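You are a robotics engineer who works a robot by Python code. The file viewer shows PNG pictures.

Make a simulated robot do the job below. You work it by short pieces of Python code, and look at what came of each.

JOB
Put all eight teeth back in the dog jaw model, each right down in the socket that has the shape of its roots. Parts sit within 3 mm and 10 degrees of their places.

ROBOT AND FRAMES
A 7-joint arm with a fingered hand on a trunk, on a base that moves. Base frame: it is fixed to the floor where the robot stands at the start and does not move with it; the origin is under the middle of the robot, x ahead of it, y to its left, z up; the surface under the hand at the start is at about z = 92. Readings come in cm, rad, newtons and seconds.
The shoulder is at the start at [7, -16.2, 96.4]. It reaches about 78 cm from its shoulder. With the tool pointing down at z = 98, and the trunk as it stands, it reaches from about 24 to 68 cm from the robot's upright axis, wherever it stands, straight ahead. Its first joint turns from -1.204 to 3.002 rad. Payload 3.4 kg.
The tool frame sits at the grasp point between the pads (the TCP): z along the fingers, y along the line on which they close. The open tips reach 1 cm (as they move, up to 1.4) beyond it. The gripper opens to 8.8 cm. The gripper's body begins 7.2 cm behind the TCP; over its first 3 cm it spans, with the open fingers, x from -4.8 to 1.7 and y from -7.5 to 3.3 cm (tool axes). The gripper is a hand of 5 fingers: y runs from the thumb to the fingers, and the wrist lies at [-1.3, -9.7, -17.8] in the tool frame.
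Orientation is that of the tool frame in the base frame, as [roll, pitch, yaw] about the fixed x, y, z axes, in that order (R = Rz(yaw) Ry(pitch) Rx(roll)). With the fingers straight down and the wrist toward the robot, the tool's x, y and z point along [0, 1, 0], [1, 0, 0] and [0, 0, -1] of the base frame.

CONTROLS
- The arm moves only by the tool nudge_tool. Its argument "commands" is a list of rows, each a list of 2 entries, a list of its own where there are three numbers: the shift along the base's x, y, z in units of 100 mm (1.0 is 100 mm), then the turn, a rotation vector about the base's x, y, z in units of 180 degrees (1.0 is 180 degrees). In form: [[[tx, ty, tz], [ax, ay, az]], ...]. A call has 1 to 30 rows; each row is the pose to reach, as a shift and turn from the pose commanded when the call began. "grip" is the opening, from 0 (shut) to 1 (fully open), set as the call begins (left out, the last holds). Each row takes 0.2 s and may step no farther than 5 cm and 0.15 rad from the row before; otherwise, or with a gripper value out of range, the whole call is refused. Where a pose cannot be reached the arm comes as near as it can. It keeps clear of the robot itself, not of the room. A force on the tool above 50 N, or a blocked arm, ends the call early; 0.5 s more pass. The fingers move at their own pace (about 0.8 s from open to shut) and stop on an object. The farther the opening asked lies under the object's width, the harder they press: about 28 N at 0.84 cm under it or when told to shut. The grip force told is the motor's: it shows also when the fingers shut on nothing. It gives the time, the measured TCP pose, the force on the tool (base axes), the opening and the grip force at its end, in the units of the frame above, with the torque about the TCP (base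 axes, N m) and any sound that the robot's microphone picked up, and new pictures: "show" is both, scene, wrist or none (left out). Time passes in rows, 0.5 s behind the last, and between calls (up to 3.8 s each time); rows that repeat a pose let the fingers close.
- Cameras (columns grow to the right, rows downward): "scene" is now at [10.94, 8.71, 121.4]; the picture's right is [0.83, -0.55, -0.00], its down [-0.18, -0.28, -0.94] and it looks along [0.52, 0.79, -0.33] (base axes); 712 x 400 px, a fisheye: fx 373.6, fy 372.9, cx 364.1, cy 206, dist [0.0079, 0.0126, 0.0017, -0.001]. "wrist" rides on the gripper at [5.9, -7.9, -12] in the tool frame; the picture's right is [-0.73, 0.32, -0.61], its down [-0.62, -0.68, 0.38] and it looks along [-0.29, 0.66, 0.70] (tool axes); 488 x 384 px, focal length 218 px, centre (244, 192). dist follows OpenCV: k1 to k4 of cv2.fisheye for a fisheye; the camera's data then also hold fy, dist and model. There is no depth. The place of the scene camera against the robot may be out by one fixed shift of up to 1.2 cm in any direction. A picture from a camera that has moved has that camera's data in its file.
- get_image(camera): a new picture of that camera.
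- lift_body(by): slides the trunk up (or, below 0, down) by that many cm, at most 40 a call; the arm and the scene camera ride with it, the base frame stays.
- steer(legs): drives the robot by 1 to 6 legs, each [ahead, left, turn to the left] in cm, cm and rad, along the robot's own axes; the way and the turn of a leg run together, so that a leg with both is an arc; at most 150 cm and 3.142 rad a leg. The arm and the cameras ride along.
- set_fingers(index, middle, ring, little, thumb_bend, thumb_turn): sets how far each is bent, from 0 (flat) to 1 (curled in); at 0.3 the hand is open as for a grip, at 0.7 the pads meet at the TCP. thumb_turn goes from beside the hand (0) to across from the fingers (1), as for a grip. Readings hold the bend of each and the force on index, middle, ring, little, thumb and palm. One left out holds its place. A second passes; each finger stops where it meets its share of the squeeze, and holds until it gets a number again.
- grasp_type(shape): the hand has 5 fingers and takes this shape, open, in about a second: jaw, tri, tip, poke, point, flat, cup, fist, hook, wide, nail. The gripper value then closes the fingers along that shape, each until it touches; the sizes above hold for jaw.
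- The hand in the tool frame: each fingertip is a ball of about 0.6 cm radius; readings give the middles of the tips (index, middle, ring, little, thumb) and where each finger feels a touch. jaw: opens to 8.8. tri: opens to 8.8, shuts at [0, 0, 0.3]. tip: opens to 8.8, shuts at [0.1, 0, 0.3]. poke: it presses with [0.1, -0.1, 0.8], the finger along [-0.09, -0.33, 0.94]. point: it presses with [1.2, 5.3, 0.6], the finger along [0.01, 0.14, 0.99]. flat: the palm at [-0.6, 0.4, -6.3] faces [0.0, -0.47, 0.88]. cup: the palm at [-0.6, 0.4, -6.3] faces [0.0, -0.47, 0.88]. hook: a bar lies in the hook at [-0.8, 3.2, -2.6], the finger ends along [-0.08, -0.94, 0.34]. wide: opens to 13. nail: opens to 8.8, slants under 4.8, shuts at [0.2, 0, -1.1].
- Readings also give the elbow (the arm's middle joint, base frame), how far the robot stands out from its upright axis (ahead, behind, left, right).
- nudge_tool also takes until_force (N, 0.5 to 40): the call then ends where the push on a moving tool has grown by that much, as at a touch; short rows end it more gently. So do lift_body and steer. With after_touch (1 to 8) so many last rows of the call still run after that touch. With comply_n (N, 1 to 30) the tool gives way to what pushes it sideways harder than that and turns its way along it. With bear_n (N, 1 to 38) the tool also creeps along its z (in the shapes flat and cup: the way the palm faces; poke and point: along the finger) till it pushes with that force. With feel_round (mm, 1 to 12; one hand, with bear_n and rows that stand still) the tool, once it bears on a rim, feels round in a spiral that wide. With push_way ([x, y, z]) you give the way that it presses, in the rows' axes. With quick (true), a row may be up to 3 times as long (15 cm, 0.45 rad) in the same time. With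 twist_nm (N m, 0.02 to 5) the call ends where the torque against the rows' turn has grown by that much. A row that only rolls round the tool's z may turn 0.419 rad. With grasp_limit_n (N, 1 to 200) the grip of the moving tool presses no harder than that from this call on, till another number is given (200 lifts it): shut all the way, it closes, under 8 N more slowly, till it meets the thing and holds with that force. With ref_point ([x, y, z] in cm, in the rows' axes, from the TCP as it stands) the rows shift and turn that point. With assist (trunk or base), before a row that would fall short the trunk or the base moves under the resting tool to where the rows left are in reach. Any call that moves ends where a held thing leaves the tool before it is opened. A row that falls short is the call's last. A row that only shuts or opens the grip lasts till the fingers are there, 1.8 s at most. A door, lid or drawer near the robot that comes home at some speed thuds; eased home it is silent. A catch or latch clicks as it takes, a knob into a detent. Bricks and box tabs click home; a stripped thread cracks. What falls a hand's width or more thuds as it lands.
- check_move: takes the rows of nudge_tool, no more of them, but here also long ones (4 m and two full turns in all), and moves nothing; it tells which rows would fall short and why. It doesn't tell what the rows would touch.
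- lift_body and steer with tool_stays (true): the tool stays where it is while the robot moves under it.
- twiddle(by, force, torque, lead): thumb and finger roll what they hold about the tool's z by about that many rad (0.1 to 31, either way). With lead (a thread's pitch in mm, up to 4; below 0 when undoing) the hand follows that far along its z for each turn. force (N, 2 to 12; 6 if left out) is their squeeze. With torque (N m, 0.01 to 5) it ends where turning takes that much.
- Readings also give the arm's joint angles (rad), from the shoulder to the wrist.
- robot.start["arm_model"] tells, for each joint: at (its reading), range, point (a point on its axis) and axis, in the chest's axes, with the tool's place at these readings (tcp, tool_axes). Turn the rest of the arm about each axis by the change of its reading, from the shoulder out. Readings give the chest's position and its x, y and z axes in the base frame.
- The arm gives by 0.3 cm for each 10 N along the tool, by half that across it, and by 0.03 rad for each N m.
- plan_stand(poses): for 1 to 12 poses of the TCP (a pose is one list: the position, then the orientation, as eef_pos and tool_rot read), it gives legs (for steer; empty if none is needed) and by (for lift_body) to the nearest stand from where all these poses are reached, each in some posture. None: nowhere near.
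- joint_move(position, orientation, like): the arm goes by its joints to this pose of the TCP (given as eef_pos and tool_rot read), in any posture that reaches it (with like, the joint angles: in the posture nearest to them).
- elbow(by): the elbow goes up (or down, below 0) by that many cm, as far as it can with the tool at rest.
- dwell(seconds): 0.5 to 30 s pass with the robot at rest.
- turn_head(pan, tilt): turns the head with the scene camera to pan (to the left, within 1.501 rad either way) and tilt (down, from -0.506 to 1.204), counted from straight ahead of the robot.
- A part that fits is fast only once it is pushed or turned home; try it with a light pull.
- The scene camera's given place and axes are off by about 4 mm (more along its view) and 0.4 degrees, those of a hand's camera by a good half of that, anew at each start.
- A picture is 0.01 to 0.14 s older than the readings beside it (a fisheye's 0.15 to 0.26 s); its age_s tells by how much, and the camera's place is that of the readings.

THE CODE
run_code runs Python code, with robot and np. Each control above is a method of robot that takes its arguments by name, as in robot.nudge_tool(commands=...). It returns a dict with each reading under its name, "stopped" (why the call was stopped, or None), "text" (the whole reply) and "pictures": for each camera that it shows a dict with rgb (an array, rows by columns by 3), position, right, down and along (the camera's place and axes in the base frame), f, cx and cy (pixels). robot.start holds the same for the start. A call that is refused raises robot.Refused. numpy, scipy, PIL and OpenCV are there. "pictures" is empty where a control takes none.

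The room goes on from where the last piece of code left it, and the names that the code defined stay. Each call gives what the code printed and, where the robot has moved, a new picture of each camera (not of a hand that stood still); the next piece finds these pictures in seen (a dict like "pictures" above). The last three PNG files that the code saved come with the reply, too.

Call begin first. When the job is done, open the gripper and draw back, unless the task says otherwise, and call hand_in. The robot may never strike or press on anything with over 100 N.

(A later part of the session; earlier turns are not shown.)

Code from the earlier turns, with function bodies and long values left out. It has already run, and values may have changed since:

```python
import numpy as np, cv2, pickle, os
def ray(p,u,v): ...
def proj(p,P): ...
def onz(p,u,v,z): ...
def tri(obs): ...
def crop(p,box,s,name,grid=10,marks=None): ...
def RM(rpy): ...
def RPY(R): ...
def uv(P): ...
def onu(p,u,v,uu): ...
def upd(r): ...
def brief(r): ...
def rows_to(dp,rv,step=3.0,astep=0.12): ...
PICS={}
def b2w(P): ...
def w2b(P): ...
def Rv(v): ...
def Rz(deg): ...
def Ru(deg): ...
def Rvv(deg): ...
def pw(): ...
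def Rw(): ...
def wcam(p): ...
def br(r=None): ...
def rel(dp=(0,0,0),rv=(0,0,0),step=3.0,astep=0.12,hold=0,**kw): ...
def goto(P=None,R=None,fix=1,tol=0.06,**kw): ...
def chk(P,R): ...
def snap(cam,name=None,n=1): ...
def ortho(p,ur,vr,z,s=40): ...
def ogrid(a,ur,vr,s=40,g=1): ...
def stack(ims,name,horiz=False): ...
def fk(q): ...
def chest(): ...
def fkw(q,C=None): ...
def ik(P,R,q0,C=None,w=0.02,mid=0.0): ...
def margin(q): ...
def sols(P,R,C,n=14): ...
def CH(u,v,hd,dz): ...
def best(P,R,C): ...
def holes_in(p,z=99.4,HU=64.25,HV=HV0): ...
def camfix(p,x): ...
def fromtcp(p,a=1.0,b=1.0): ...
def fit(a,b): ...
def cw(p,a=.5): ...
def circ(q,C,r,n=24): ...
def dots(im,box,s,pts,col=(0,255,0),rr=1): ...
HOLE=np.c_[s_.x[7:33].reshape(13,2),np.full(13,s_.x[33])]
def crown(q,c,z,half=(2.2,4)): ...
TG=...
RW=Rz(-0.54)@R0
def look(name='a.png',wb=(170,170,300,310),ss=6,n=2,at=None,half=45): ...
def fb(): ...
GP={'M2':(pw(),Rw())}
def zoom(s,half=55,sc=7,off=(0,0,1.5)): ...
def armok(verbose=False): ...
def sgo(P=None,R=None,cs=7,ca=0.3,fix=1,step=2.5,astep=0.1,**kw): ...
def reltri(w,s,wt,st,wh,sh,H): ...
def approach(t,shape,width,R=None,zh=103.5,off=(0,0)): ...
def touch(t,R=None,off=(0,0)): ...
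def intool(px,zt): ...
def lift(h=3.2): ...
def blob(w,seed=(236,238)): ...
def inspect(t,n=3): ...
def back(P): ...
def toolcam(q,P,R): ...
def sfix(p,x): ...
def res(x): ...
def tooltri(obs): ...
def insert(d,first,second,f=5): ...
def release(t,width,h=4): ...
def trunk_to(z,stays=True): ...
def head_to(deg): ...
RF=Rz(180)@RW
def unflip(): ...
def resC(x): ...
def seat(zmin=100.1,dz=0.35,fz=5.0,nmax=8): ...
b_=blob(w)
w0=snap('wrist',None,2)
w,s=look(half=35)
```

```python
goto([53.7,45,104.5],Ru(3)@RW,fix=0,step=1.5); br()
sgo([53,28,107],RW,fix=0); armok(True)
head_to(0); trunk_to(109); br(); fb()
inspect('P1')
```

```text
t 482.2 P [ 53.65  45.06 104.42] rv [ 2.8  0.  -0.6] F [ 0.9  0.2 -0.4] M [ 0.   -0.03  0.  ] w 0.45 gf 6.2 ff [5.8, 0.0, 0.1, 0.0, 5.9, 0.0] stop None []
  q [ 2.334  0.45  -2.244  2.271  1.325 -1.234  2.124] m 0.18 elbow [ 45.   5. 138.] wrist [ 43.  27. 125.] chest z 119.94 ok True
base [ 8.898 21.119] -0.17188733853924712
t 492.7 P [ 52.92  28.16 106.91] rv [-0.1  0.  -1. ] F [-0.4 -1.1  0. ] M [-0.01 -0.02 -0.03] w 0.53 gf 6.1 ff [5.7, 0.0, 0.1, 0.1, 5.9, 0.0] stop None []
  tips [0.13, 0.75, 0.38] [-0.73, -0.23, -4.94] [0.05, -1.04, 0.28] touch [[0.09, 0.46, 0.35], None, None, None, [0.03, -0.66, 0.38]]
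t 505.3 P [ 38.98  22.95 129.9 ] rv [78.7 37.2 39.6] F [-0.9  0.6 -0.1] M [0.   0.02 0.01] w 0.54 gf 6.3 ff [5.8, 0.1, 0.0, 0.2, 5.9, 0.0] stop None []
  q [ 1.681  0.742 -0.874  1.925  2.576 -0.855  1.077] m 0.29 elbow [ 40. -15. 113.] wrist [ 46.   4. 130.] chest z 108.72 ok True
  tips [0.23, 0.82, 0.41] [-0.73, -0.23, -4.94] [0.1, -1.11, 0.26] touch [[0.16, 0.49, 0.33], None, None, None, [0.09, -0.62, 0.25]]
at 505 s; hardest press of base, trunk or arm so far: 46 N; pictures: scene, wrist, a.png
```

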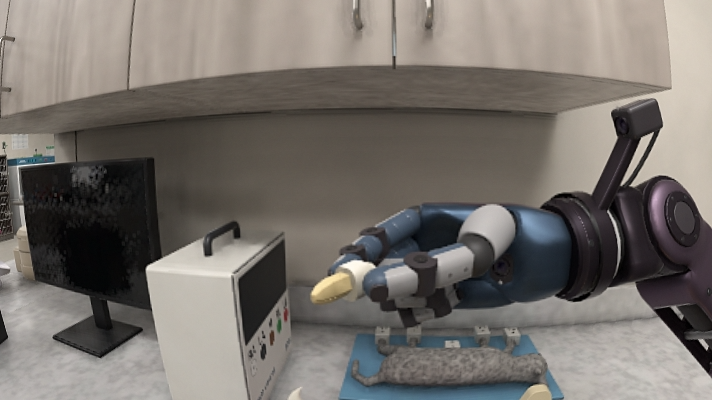

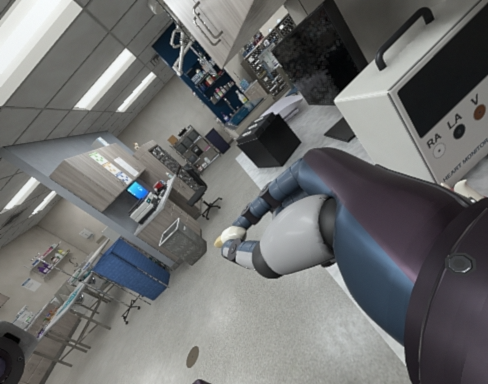

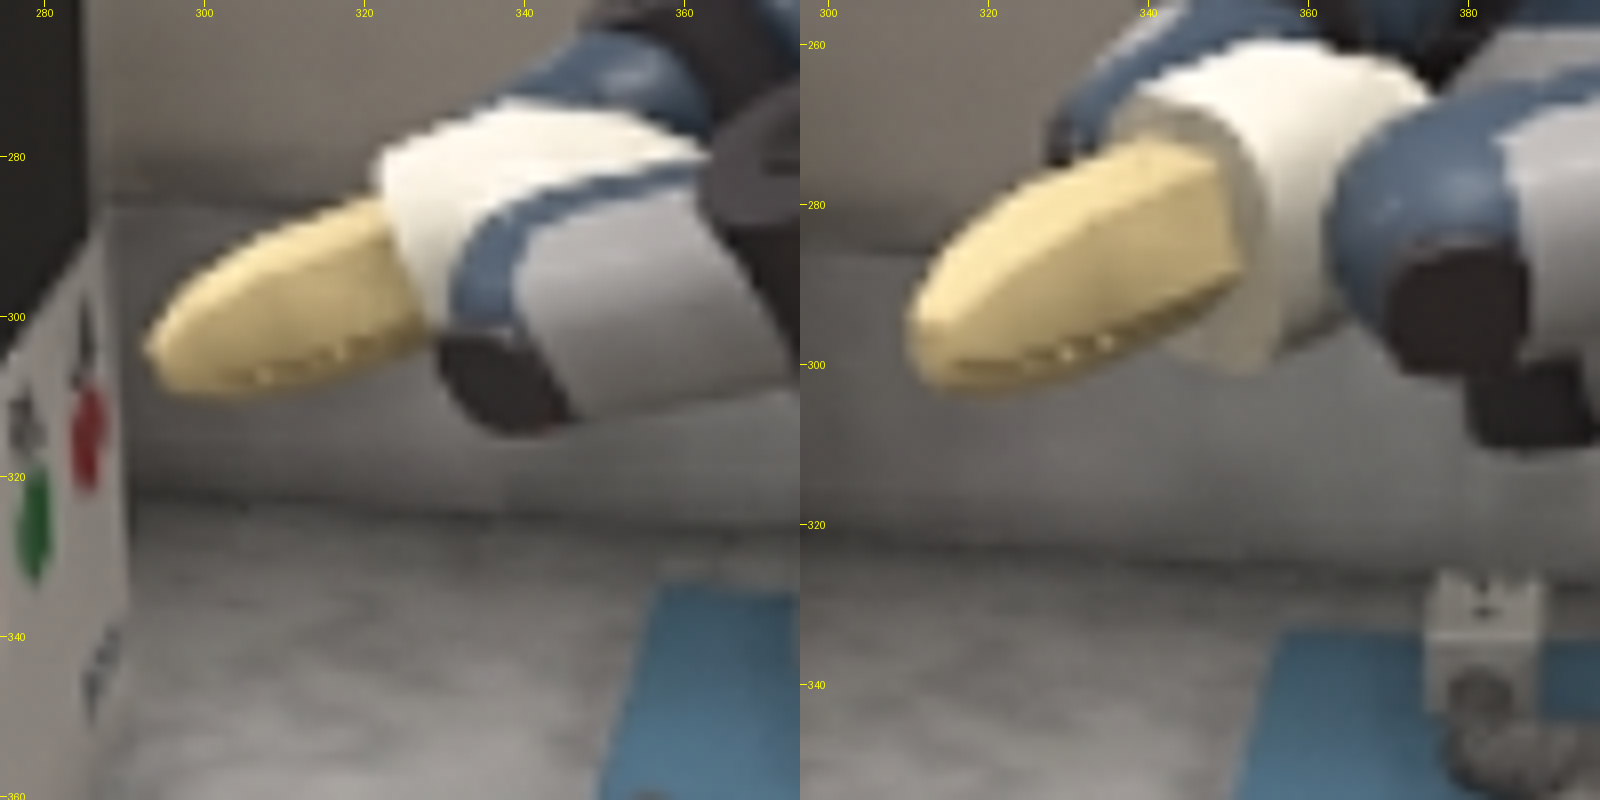

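```python
for n,cs in (('hP2',[(200.2,239),(219.5,252),(215.7,260.7),(195.5,247.3)]),('hP1',[(205,240.5),(214.3,247.7),(210.3,255.7),(200.2,248.3)])):
    q=cw(PICS[n]); c_=np.array([onz(q,u,v,95.4) for u,v in cs]); print(n,c_.mean(0),'w',c_[:2,0].mean()-c_[2:,0].mean(),'l',c_[[0,3],1].mean()-c_[[1,2],1].mean())
def flip(P):
    sgo([53,29,108],Rz(80)@RW,fix=0); armok(True)
    trunk_to(132); head_to(40); br(); armok(True)
    robot.turn_head(pan=-0.55,tilt=0.85)
    sgo([50,32,106],Rz(130)@RW,fix=0,ca=0.22)
    sgo(P,RF,ca=0.18); br(); armok(True); fb()
sgo([45,24,120],Rz(45)@Ru(35)@RW,fix=0); robot.turn_head(pan=0.05,tilt=0.6)
sgo([50,26,110],Rz(60)@RW,fix=0)
flip([48.3,32.1,102])
w,s=look(half=40)
```

```text
hP2 [48.337 32.19  95.4  ] w 0.8464451721335706 l 2.1389302670605836
hP1 [53.825 46.886 95.4  ] w 0.809542460066055 l 1.0824086068091319
  q [ 1.841  0.389 -1.351  1.667  1.892 -1.213 -0.042] m 0.20 elbow [ 44.  -4. 118.] wrist [ 52.  19. 126.] chest z 109.14 ok True
base [ 8.902 20.77 ] 40.10704565915763
t 528.1 P [ 53.08  28.64 108.16] rv [ 0.3 -0.2 80.1] F [-0.5  0.2 -1.9] M [-0.02  0.01 -0.01] w 0.58 gf 6.0 ff [5.7, 0.1, 0.0, 0.1, 5.7, 0.0] stop None []
  q [ 1.368  1.471 -1.614  2.285  1.283 -0.757  0.185] m 0.23 elbow [ 48.  -6. 131.] wrist [ 53.  19. 126.] chest z 132.02 ok True
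t 539.1 P [ 48.43  32.24 102.05] rv [  0.3  -0.  179.7] F [-0.7 -0.6 -0.9] M [ 0.01 -0.    0.  ] w 0.58 gf 6.2 ff [5.8, 0.0, 0.1, 0.0, 5.8, 0.0] stop None []
  q [ 1.471  0.911 -1.866  1.756  2.115 -1.286 -1.78 ] m 0.13 elbow [ 55.   9. 129.] wrist [ 58.  33. 120.] chest z 132.05 ok True
  tips [0.13, 0.92, 0.4] [-0.73, -0.23, -4.94] [0.01, -1.12, 0.24] touch [[0.12, 0.48, 0.46], None, None, None, [0.01, -0.61, 0.32]]
at 539 s; hardest press of base, trunk or arm so far: 46 N; pictures: scene, wrist, a.png
```

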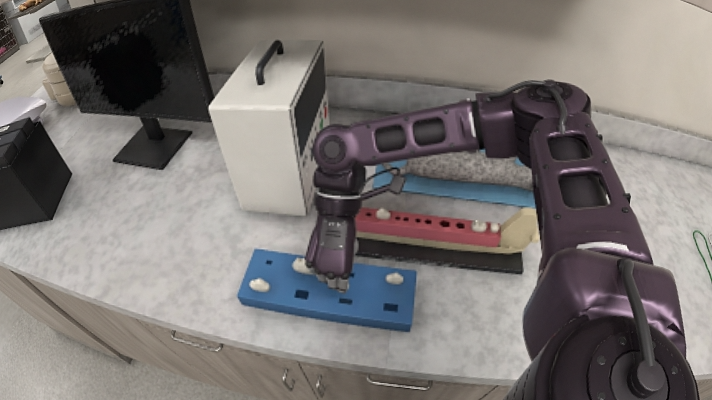

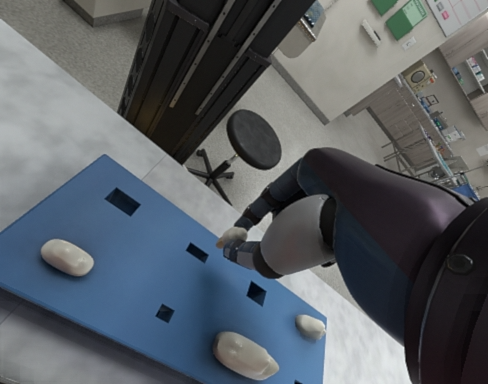

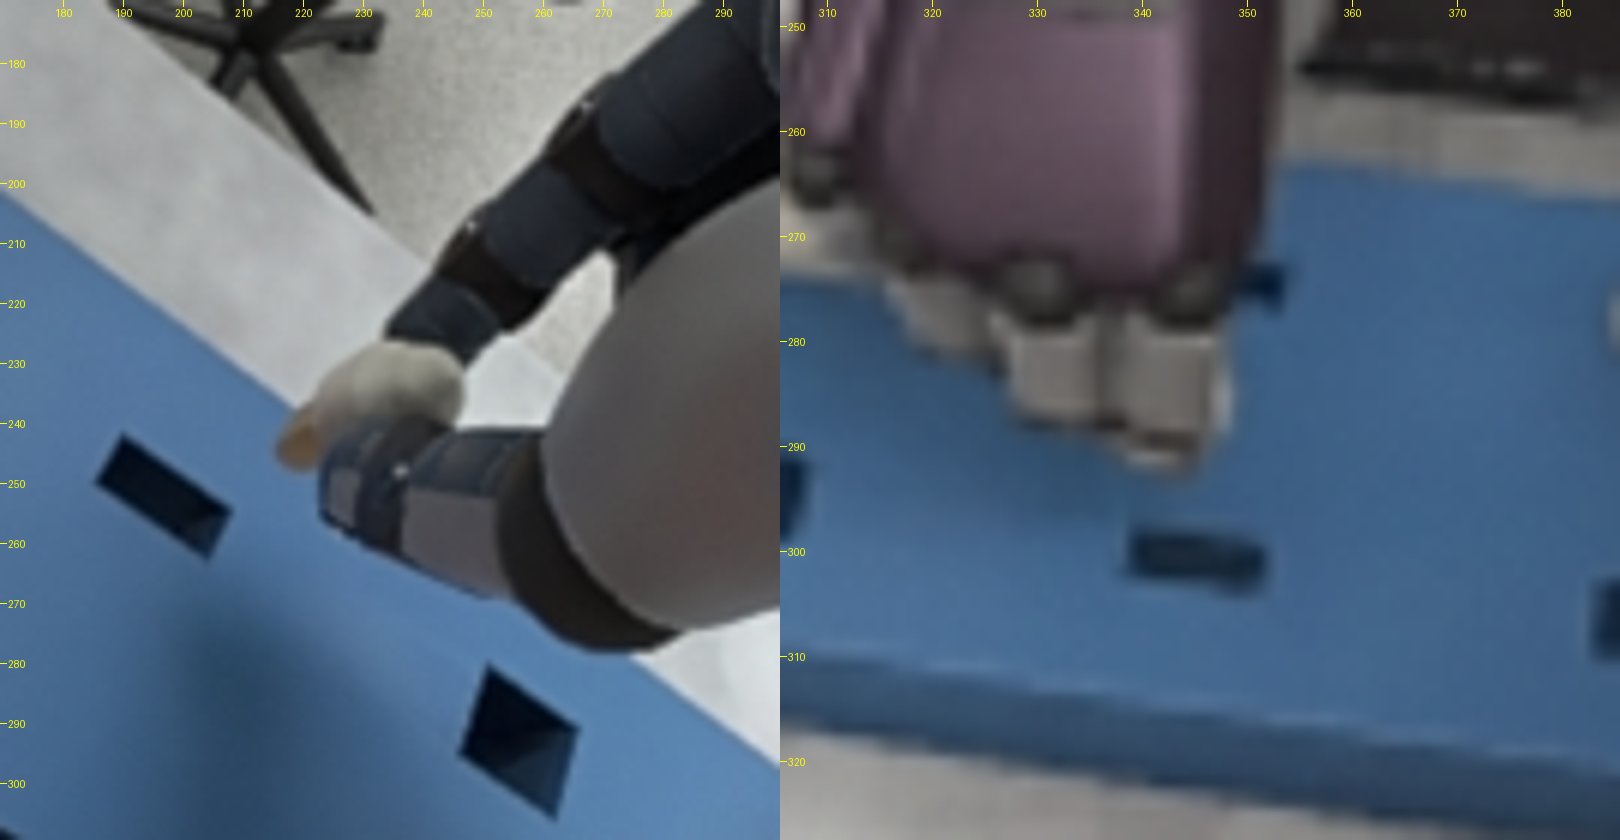

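```python
q=cw(w,1.0); c_=np.array([onz(q,u,v,95.4) for u,v in [(190,241.5),(208.3,254.5),(204.3,263),(185,250)]]); print(c_,c_.mean(0))
tp=intool((217.7,244.2),3.0); cr=intool((234,237),0.55); print(tp,cr)
m=(tp+cr)/2; P=c_.mean(0)-RF@np.array([m[0],m[1],0]); print(P)
goto([P[0],P[1],99.0],RF,step=0.7,until_force=3); br()
w,s=look(half=40)
print('tip vs slot', onz(cw(w,1.0),217.7,244.2,pw()[2]-0.1-3.0))
```

```text
[[47.839 31.135 95.4  ]
 [47.876 33.298 95.4  ]
 [48.759 33.306 95.4  ]
 [48.747 31.123 95.4  ]] [48.306 32.216 95.4  ]
[0.025 0.021 3.   ] [ 0.135 -0.083  0.55 ]
[48.275 32.296 95.4  ]
t 541.4 P [48.34 32.29 99.04] rv [ -0.3  -0.2 179.2] F [0.3 0.9 0.7] M [-0.01  0.    0.  ] w 0.58 gf 6.2 ff [5.8, 0.1, 0.0, 0.0, 5.8, 0.0] stop None []
tip vs slot [48.274 32.313 95.94 ]
at 541 s; hardest press of base, trunk or arm so far: 46 N; pictures: scene, wrist, a.png
```

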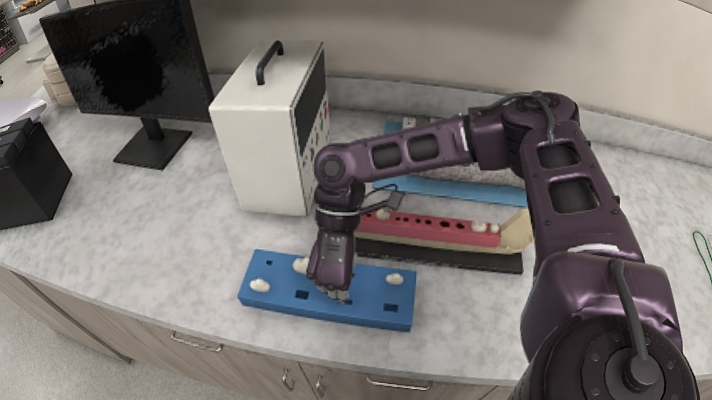

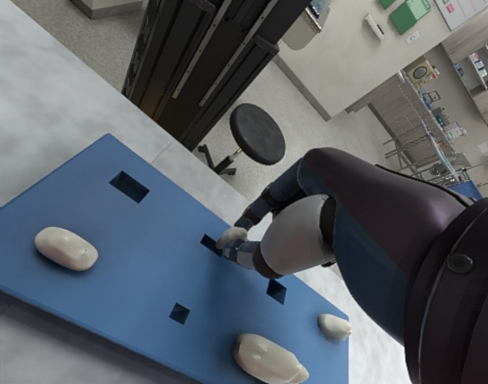

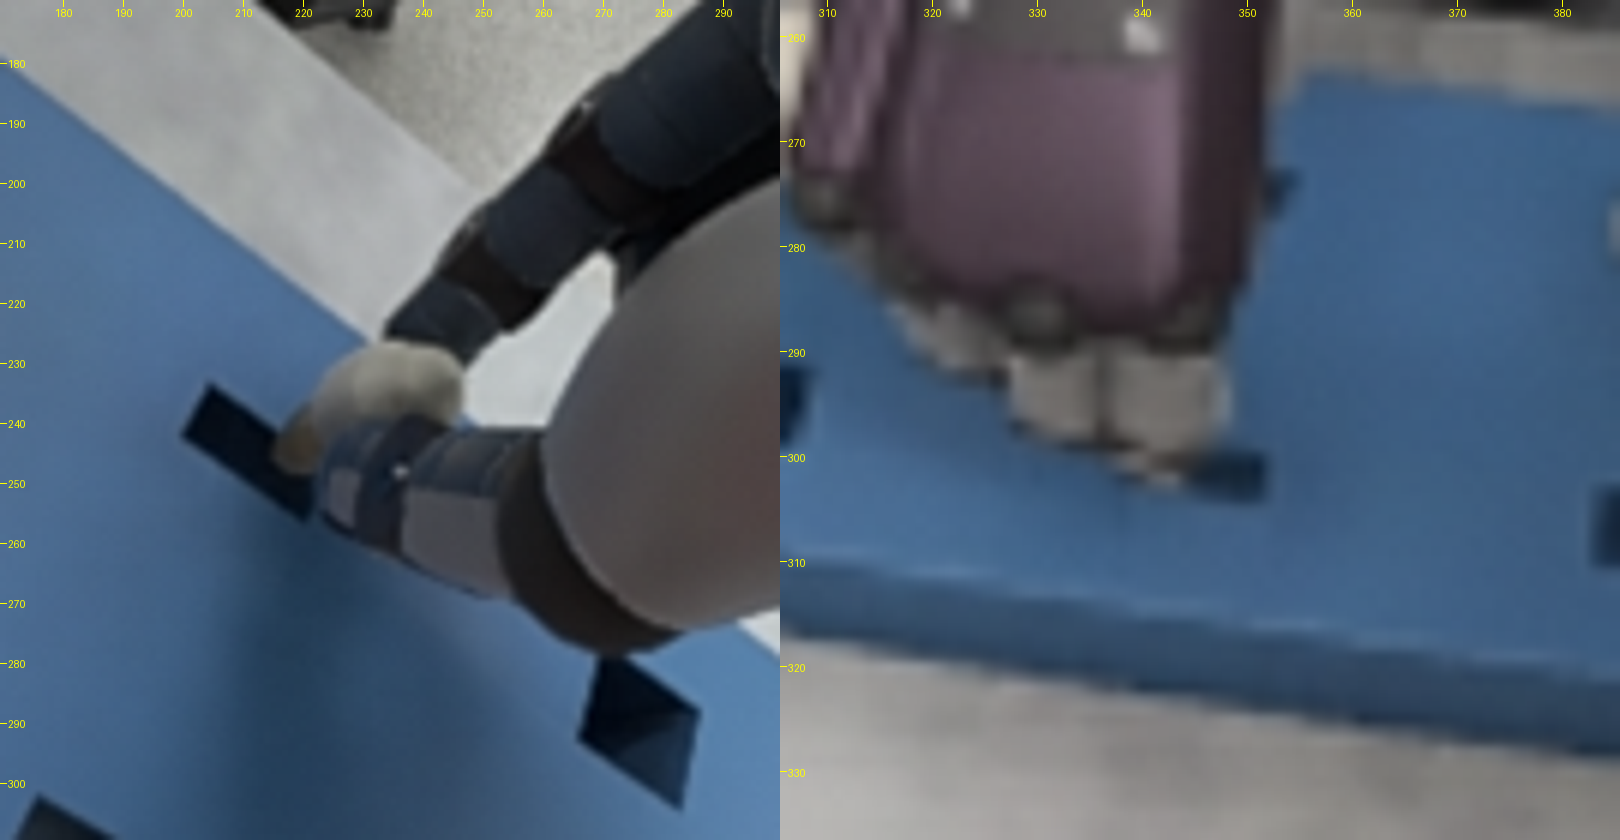

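```python
r=rel([0,0,-1.8],step=0.2,until_force=3); br()
if not r['stopped']: r=rel([0,0,-0.9],step=0.08,until_force=3.5); br(); fb()
w0=snap('wrist',None,2)
if pw()[2]<96.95:
    r=rel([0,0,0.15],grip=2.6/8.75,hold=4); br()
    r=rel([0,0,3.8],step=0.8); br()
w=snap('wrist',None,2)
stack([crop(w0,(170,170,300,310),6,None),crop(w,(170,170,300,310),6,None)],'a.png',True)
```

```text
t 543.5 P [48.28 32.3  97.07] rv [ -0.3  -0.2 179.2] F [-0.2 -0.9  1. ] M [-0.03  0.03  0.01] w 0.58 gf 5.9 ff [5.8, 0.0, 0.1, 0.0, 5.7, 0.0] stop None []
t 545.9 P [48.37 32.29 96.71] rv [ -0.3  -0.2 179.2] F [-0.8 -0.7  2.9] M [-0.    0.03  0.02] w 0.58 gf 5.6 ff [6.3, 0.0, 0.0, 0.0, 6.2, 0.0] stop stopped in row 9: the force on the tool changed by as much as was asked; the commanded pose now lies on the row's line, as far along as the tool got []
  tips [0.04, 0.76, 0.46] [-0.73, -0.23, -4.94] [0.01, -1.12, 0.24] touch [[0.1, 0.51, 0.41], None, None, None, [-0.04, -0.57, 0.28]]
t 547.4 P [48.33 32.29 96.78] rv [ -0.3  -0.2 179.2] F [ 0.3  0.3 -0.3] M [-0.02 -0.01 -0.01] w 2.43 gf 0.0 ff [0.1, 0.0, 0.1, 0.1, 0.1, 0.1] stop None []
t 548.9 P [ 48.24  32.24 100.64] rv [ -0.3  -0.2 179.2] F [-0.9  0.6  0.1] M [-0.   -0.02  0.  ] w 2.43 gf 0.1 ff [0.0, 0.1, 0.1, 0.1, 0.0, 0.0] stop None []
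at 549 s; hardest press of base, trunk or arm so far: 46 N; pictures: scene, wrist, a.png
```

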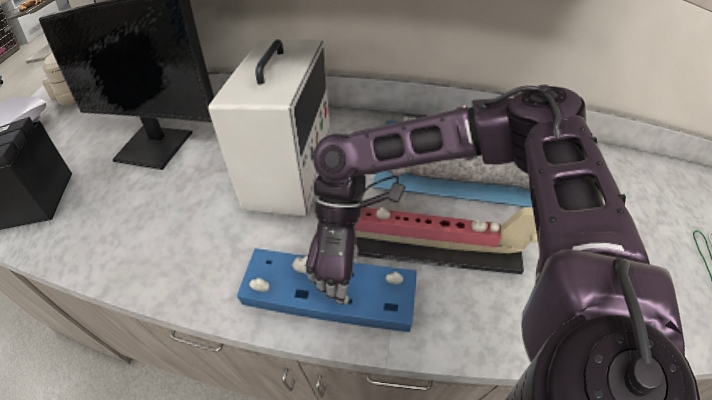

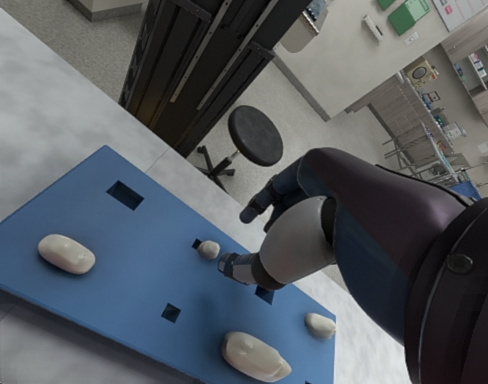

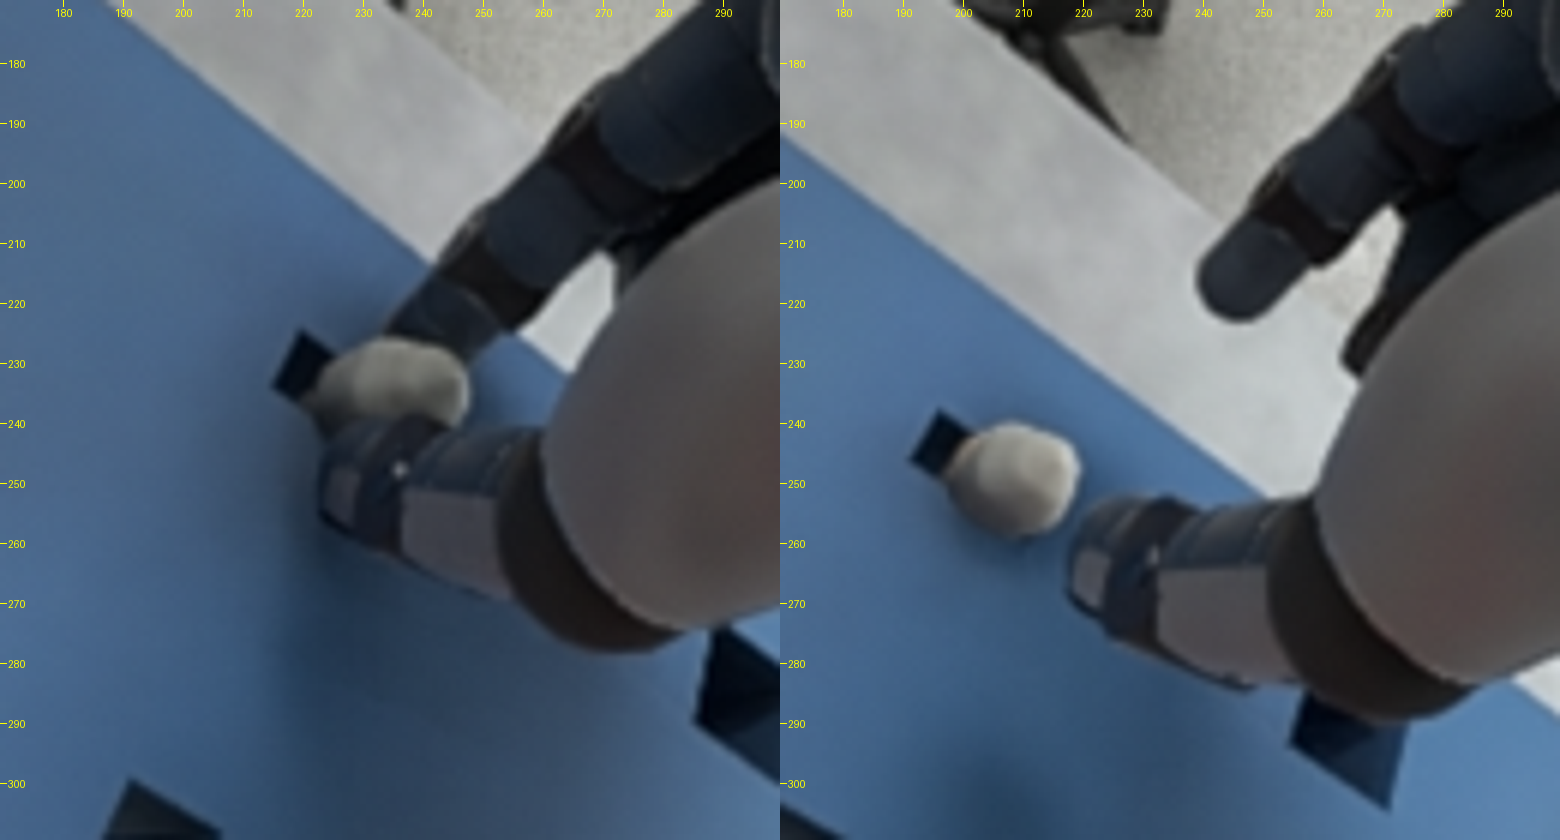

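```python
TG['P3']=(53.55,24.6)
goto([49,30,103],RF,fix=0)
print(chk([*TG['P3'],102],RF).split('\n')[0])
approach('P3','tri',2.9,RF,zh=102); armok(True)
w=snap('wrist',None,2); print(crown(cw(w),TG['P3'],95.9))
touch('P3',RF)
w,s=look(half=35); b_=blob(w); print(b_,intool(b_[0],0.45))
```

```text
every row is in reach
t 557.2 P [53.57 24.46 98.03] rv [ -0.    0.5 179.2] F [0.6 0.1 1. ] M [-0.04  0.01  0.01] w 3.09 gf 0.0 ff [0.0, 0.0, 0.0, 0.0, 0.0, 0.1] stop None []
  q [ 1.494  1.03  -2.061  1.606  2.154 -1.281 -2.101] m 0.13 elbow [ 55.   5. 130.] wrist [ 63.  26. 116.] chest z 132.54 ok True
None
t 558.8 P [53.6  24.51 96.69] rv [ -0.3   0.2 179.5] F [ 0.6 -0.1  0.2] M [ 0.02 -0.02  0.06] w 3.09 gf 0.2 ff [0.0, 0.1, 0.0, 0.0, 0.1, 0.0] stop None []
t 560.6 P [53.55 24.54 96.69] rv [ -0.3   0.2 179.5] F [-0.3 -1.5  3.1] M [-0.02  0.04 -0.02] w 2.94 gf 0.0 ff [2.3, 0.8, 0.1, 0.0, 0.1, 0.0] stop stopped in row 6: the force on the tool changed by as much as was asked; the commanded pose now lies on the row's line, as far along as the tool got []
  tips [0.74, 1.98, 0.45] [-0.82, 1.99, 0.22] [0.01, -2.12, 0.16] touch [[0.84, 2.08, 1.08], [-1.1, 1.91, 1.06], None, None, None]
(array([236.5, 235. ]), (np.int64(219), np.int64(254), np.int64(220), np.int64(250))) [0.063 0.111 0.45 ]
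at 561 s; hardest press of base, trunk or arm so far: 46 N; pictures: scene, wrist, a.png
```

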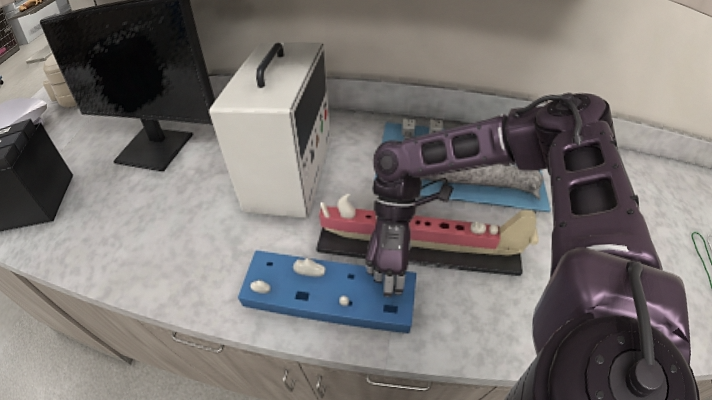

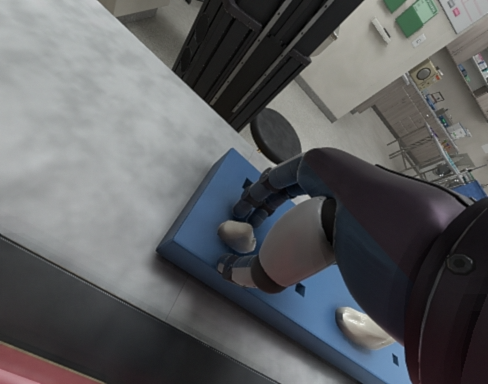

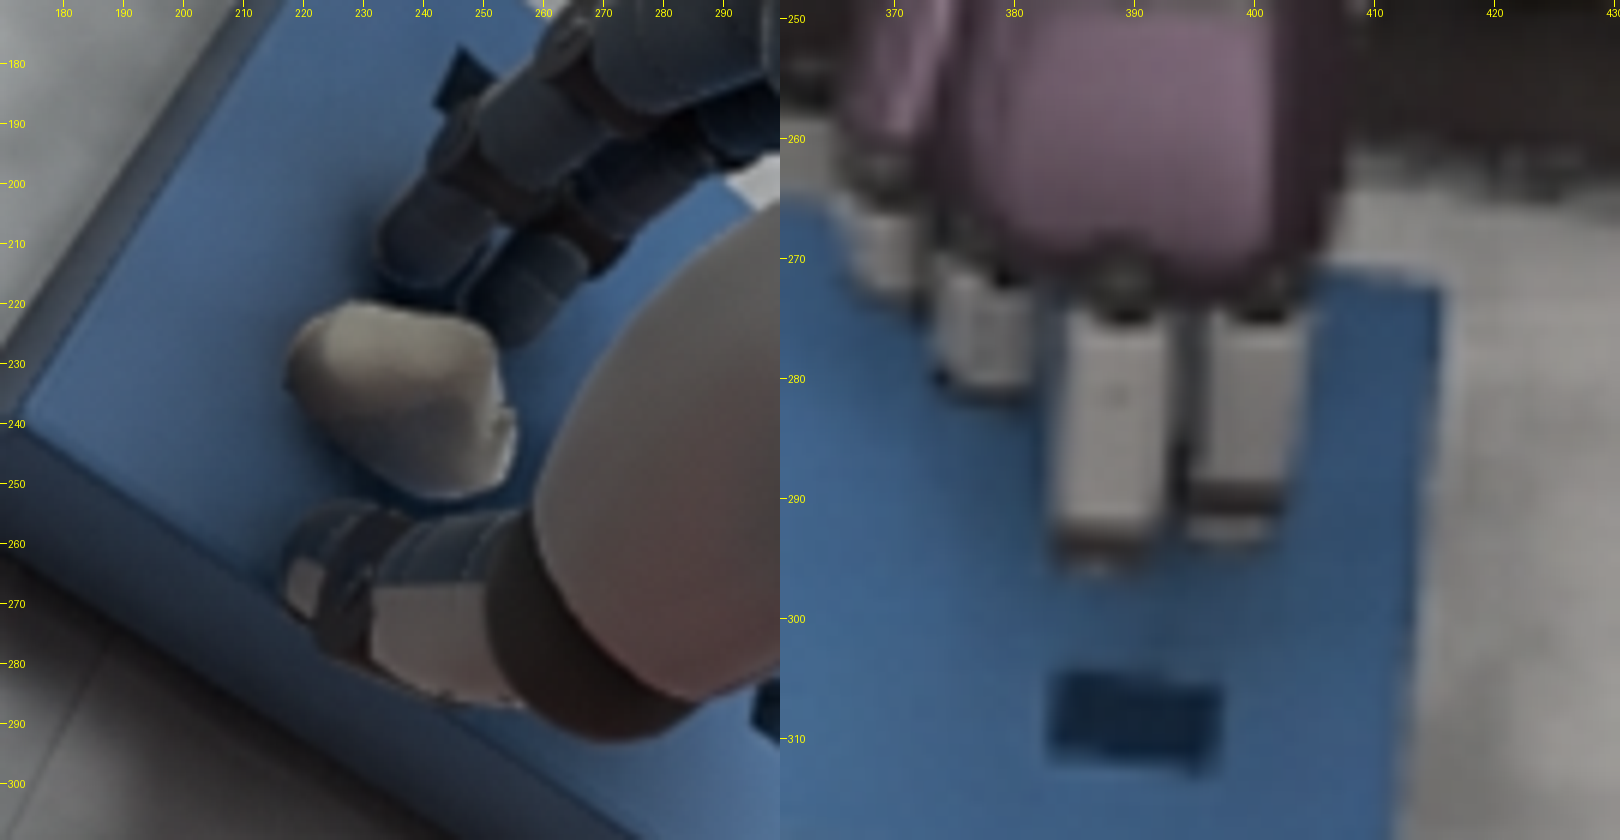

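```python
r=rel([0,0,0.07],grip=0.0,grasp_limit_n=7,hold=7); br(); fb()
PICS['gP3']=snap('wrist',None,2); GP['P3']=(pw(),Rw())
lift(4.4); armok(True)
PICS['hP3']=snap('wrist',None,2)
stack([crop(PICS['gP3'],(170,170,300,310),6,None),crop(PICS['hP3'],(170,170,300,310),6,None)],'a.png',True)
```

```text
t 563.4 P [53.47 24.46 96.57] rv [ -0.3   0.2 179.5] F [-2.8  0.1 -0.4] M [ 0.06  0.02 -0.02] w 0.89 gf 6.5 ff [4.9, 3.3, 0.0, 0.0, 5.6, 0.0] stop None []
  tips [0.77, 0.79, 0.32] [-0.65, 0.91, 0.31] [0.06, -1.2, 0.16] touch [[0.68, 0.41, 0.39], [-0.7, 0.52, 0.29], None, None, [0.04, -0.73, 0.29]]
t 565.3 P [53.58 24.63 97.84] rv [ -0.3   0.2 179.4] F [-0.6 -0.3  0.4] M [ 0.01 -0.    0.03] w 0.91 gf 7.3 ff [4.0, 2.6, 0.0, 0.0, 6.3, 0.0] stop None []
  tips [0.75, 0.64, 0.27] [-0.72, 0.82, 0.33] [0.06, -1.2, 0.16] touch [[0.78, 0.43, 0.41], [-0.74, 0.5, 0.23], None, None, [0.15, -0.91, 0.26]]
t 567.2 P [ 53.49  24.46 101.1 ] rv [ -0.5   0.2 179.4] F [ 0.1  0.6 -0.2] M [-0.01  0.03 -0.01] w 0.89 gf 6.8 ff [3.5, 2.7, 0.0, 0.0, 6.3, 0.0] stop None []
  tips [0.79, 0.72, 0.44] [-0.72, 0.82, 0.33] [0.06, -1.2, 0.16] touch [[0.71, 0.33, 0.36], [-0.71, 0.41, 0.32], None, None, [0.08, -0.87, 0.24]]
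  q [ 1.543  1.073 -2.014  1.667  2.142 -1.346 -2.042] m 0.07 elbow [ 54.   4. 131.] wrist [ 63.  26. 119.] chest z 132.46 ok True
at 567 s; hardest press of base, trunk or arm so far: 46 N; pictures: scene, wrist, a.png
```

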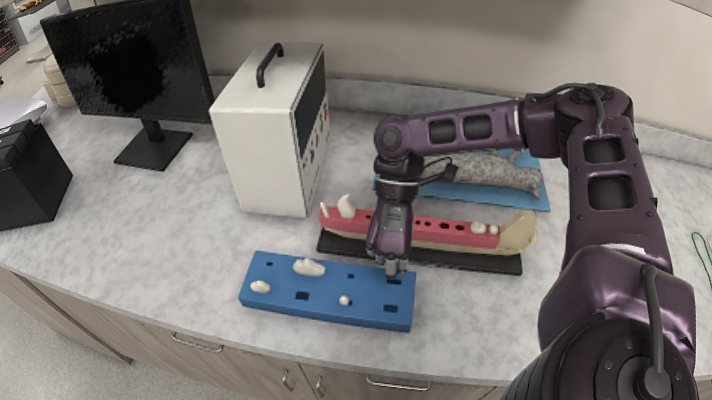

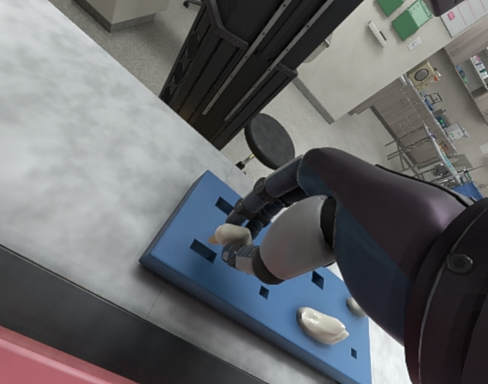

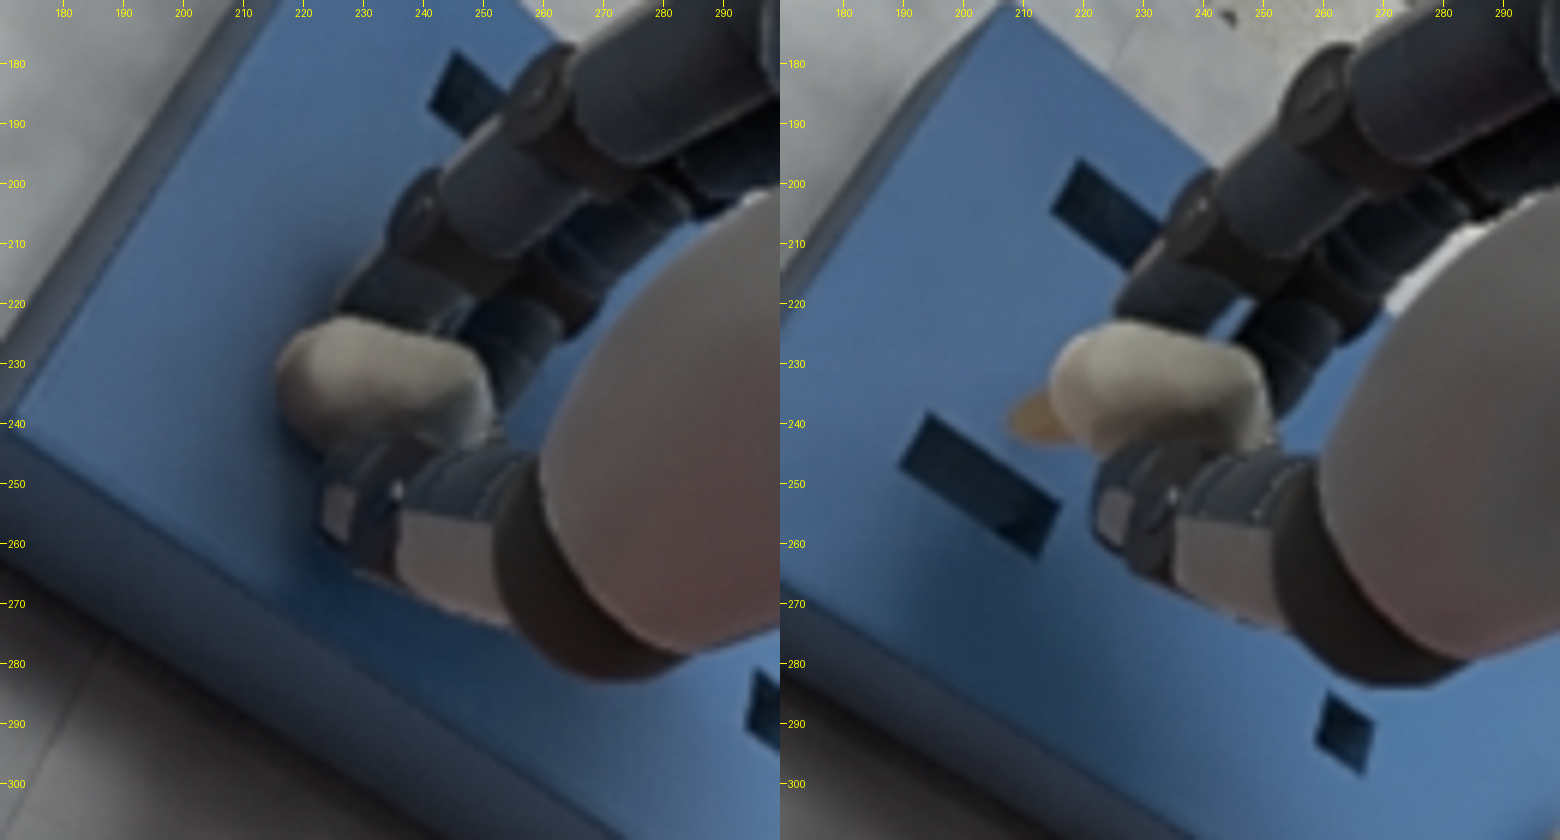

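```python
def unflip(P):
    sgo(P,Rz(168)@RW,fix=0)
    sgo([50,31,106.5],Rz(130)@RW,fix=0,ca=0.25); sgo([53,29,108],Rz(80)@RW,fix=0); br(); fb()
    head_to(0); trunk_to(109); br(); fb(); armok(True)
    sgo([51,27,110],Rz(30)@RW,fix=0)
unflip([51.5,26,104.5])
inspect('P3')
```

```text
t 574.8 P [ 52.81  29.25 108.12] rv [ 0.2 -0.  79.7] F [-0.1 -0.2  0.6] M [-0.03 -0.   -0.02] w 0.89 gf 7.3 ff [3.6, 2.6, 0.0, 0.0, 6.2, 0.1] stop None []
  tips [0.79, 0.72, 0.44] [-0.72, 0.82, 0.33] [0.06, -1.2, 0.16] touch [[0.66, 0.32, 0.39], [-0.72, 0.4, 0.21], None, None, [0.1, -0.92, 0.19]]
base [ 8.927 21.154] 0.0
t 588.0 P [ 52.89  29.27 108.08] rv [ 0.4  0.4 79.3] F [ 0.6 -0.5  0. ] M [-0.03  0.01 -0.01] w 0.84 gf 7.4 ff [4.0, 2.0, 0.0, 0.1, 6.2, 0.0] stop None []
  tips [0.72, 0.67, 0.45] [-0.78, 0.83, 0.32] [-0.04, -1.28, 0.25] touch [[0.7, 0.35, 0.47], [-0.77, 0.41, 0.27], None, None, [-0.07, -0.89, 0.3]]
  q [ 1.97   0.393 -1.532  1.662  2.025 -1.082 -0.091] m 0.33 elbow [ 43.  -5. 121.] wrist [ 52.  20. 126.] chest z 109.31 ok True
t 604.5 P [ 39.04  23.12 130.14] rv [79.  37.2 39.9] F [ 0.   0.6 -0.8] M [-0.01 -0.03  0.05] w 0.74 gf 7.1 ff [3.7, 2.8, 0.1, 0.0, 6.6, 0.0] stop None []
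  q [ 1.681  0.731 -0.867  1.922  2.576 -0.85   1.079] m 0.29 elbow [ 40. -14. 113.] wrist [ 46.   4. 130.] chest z 108.64 ok True
  tips [0.85, 0.7, 0.36] [-0.83, 0.77, 0.28] [-0.04, -1.29, 0.28] touch [[0.63, 0.25, 0.33], [-0.86, 0.42, 0.31], None, None, [0.0, -0.88, 0.32]]
at 604 s; hardest press of base, trunk or arm so far: 46 N; pictures: scene, wrist, a.png
```

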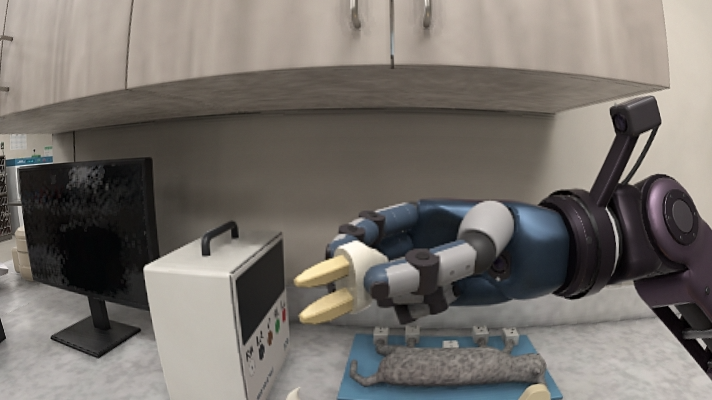

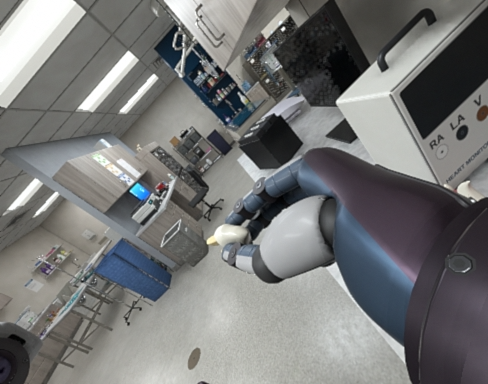

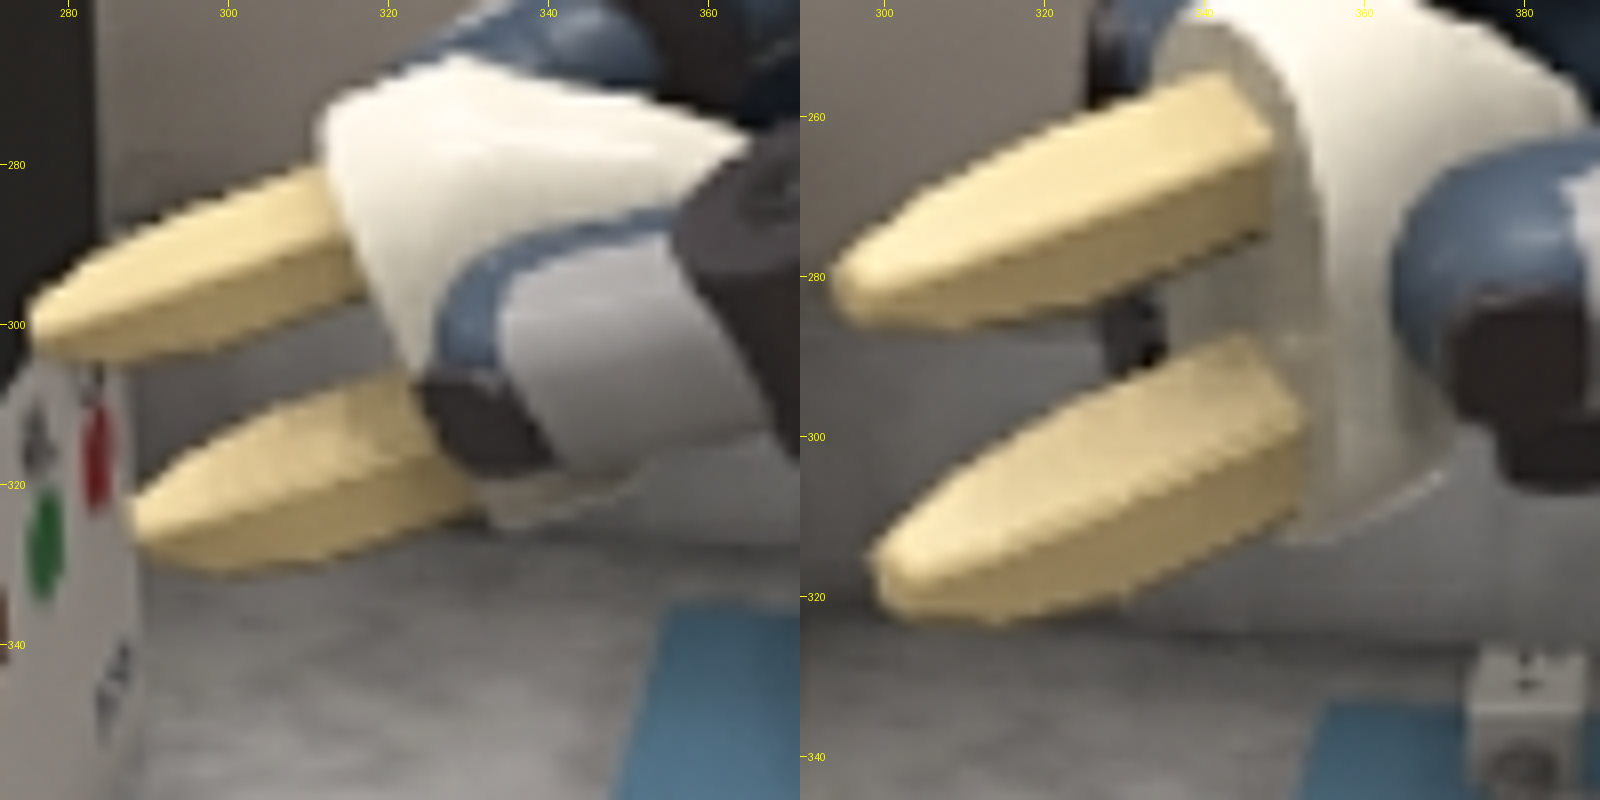

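```python
t1,_=tooltri([('iP3a',(275.7,300.3)),('iP3b',(295,282))]); t2,_=tooltri([('iP3a',(288.5,324.7)),('iP3b',(300,317.7))]); print(t1,t2,t1-t2,np.linalg.norm(t1-t2),'holes',np.linalg.norm(HOLE[4]-HOLE[5]))
back([60,23,107])
goto([64.45,24.45,105],RW,step=1.5,fix=0)
goto([64.45,24.45,103.6],RW,step=0.8,until_force=4); br(); fb(); armok(True)
w,s=look(half=35)
```

```text
[ 0.548 -0.199  3.563] [-0.946 -0.131  3.526] [ 1.494 -0.069  0.037] 1.4960087943496954 holes 1.490534698528327
t 615.2 P [ 59.89  22.84 106.82] rv [ 0.2  0.1 -0.4] F [ 0.4 -0.2  0.1] M [-0.04 -0.    0.03] w 0.77 gf 7.1 ff [3.8, 2.7, 0.1, 0.1, 6.4, 0.0] stop None []
  q [ 2.297  0.297 -1.955  1.724  1.597 -1.204  1.41 ] m 0.21 elbow [ 39.  -2. 128.] wrist [ 50.  22. 124.] chest z 108.52 ok True
  tips [0.68, 0.7, 0.41] [-0.83, 0.77, 0.28] [-0.04, -1.33, 0.19] touch [[0.64, 0.36, 0.34], [-0.8, 0.39, 0.38], None, None, [-0.03, -0.84, 0.3]]
t 618.2 P [ 64.45  24.78 103.57] rv [-0.2  0.1 -0.4] F [-0.2  0.4  0.1] M [-0.04 -0.   -0.02] w 0.82 gf 6.9 ff [4.2, 2.0, 0.0, 0.0, 6.3, 0.0] stop None []
  tips [0.68, 0.7, 0.41] [-0.77, 0.72, 0.29] [-0.04, -1.33, 0.19] touch [[0.6, 0.26, 0.41], [-0.65, 0.33, 0.23], None, None, [0.05, -0.87, 0.28]]
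  q [ 2.183  0.199 -1.998  1.536  1.55  -1.141  1.349] m 0.27 elbow [ 42.   1. 126.] wrist [ 55.  24. 121.] chest z 108.61 ok True
at 618 s; hardest press of base, trunk or arm so far: 46 N; pictures: scene, wrist, a.png
```

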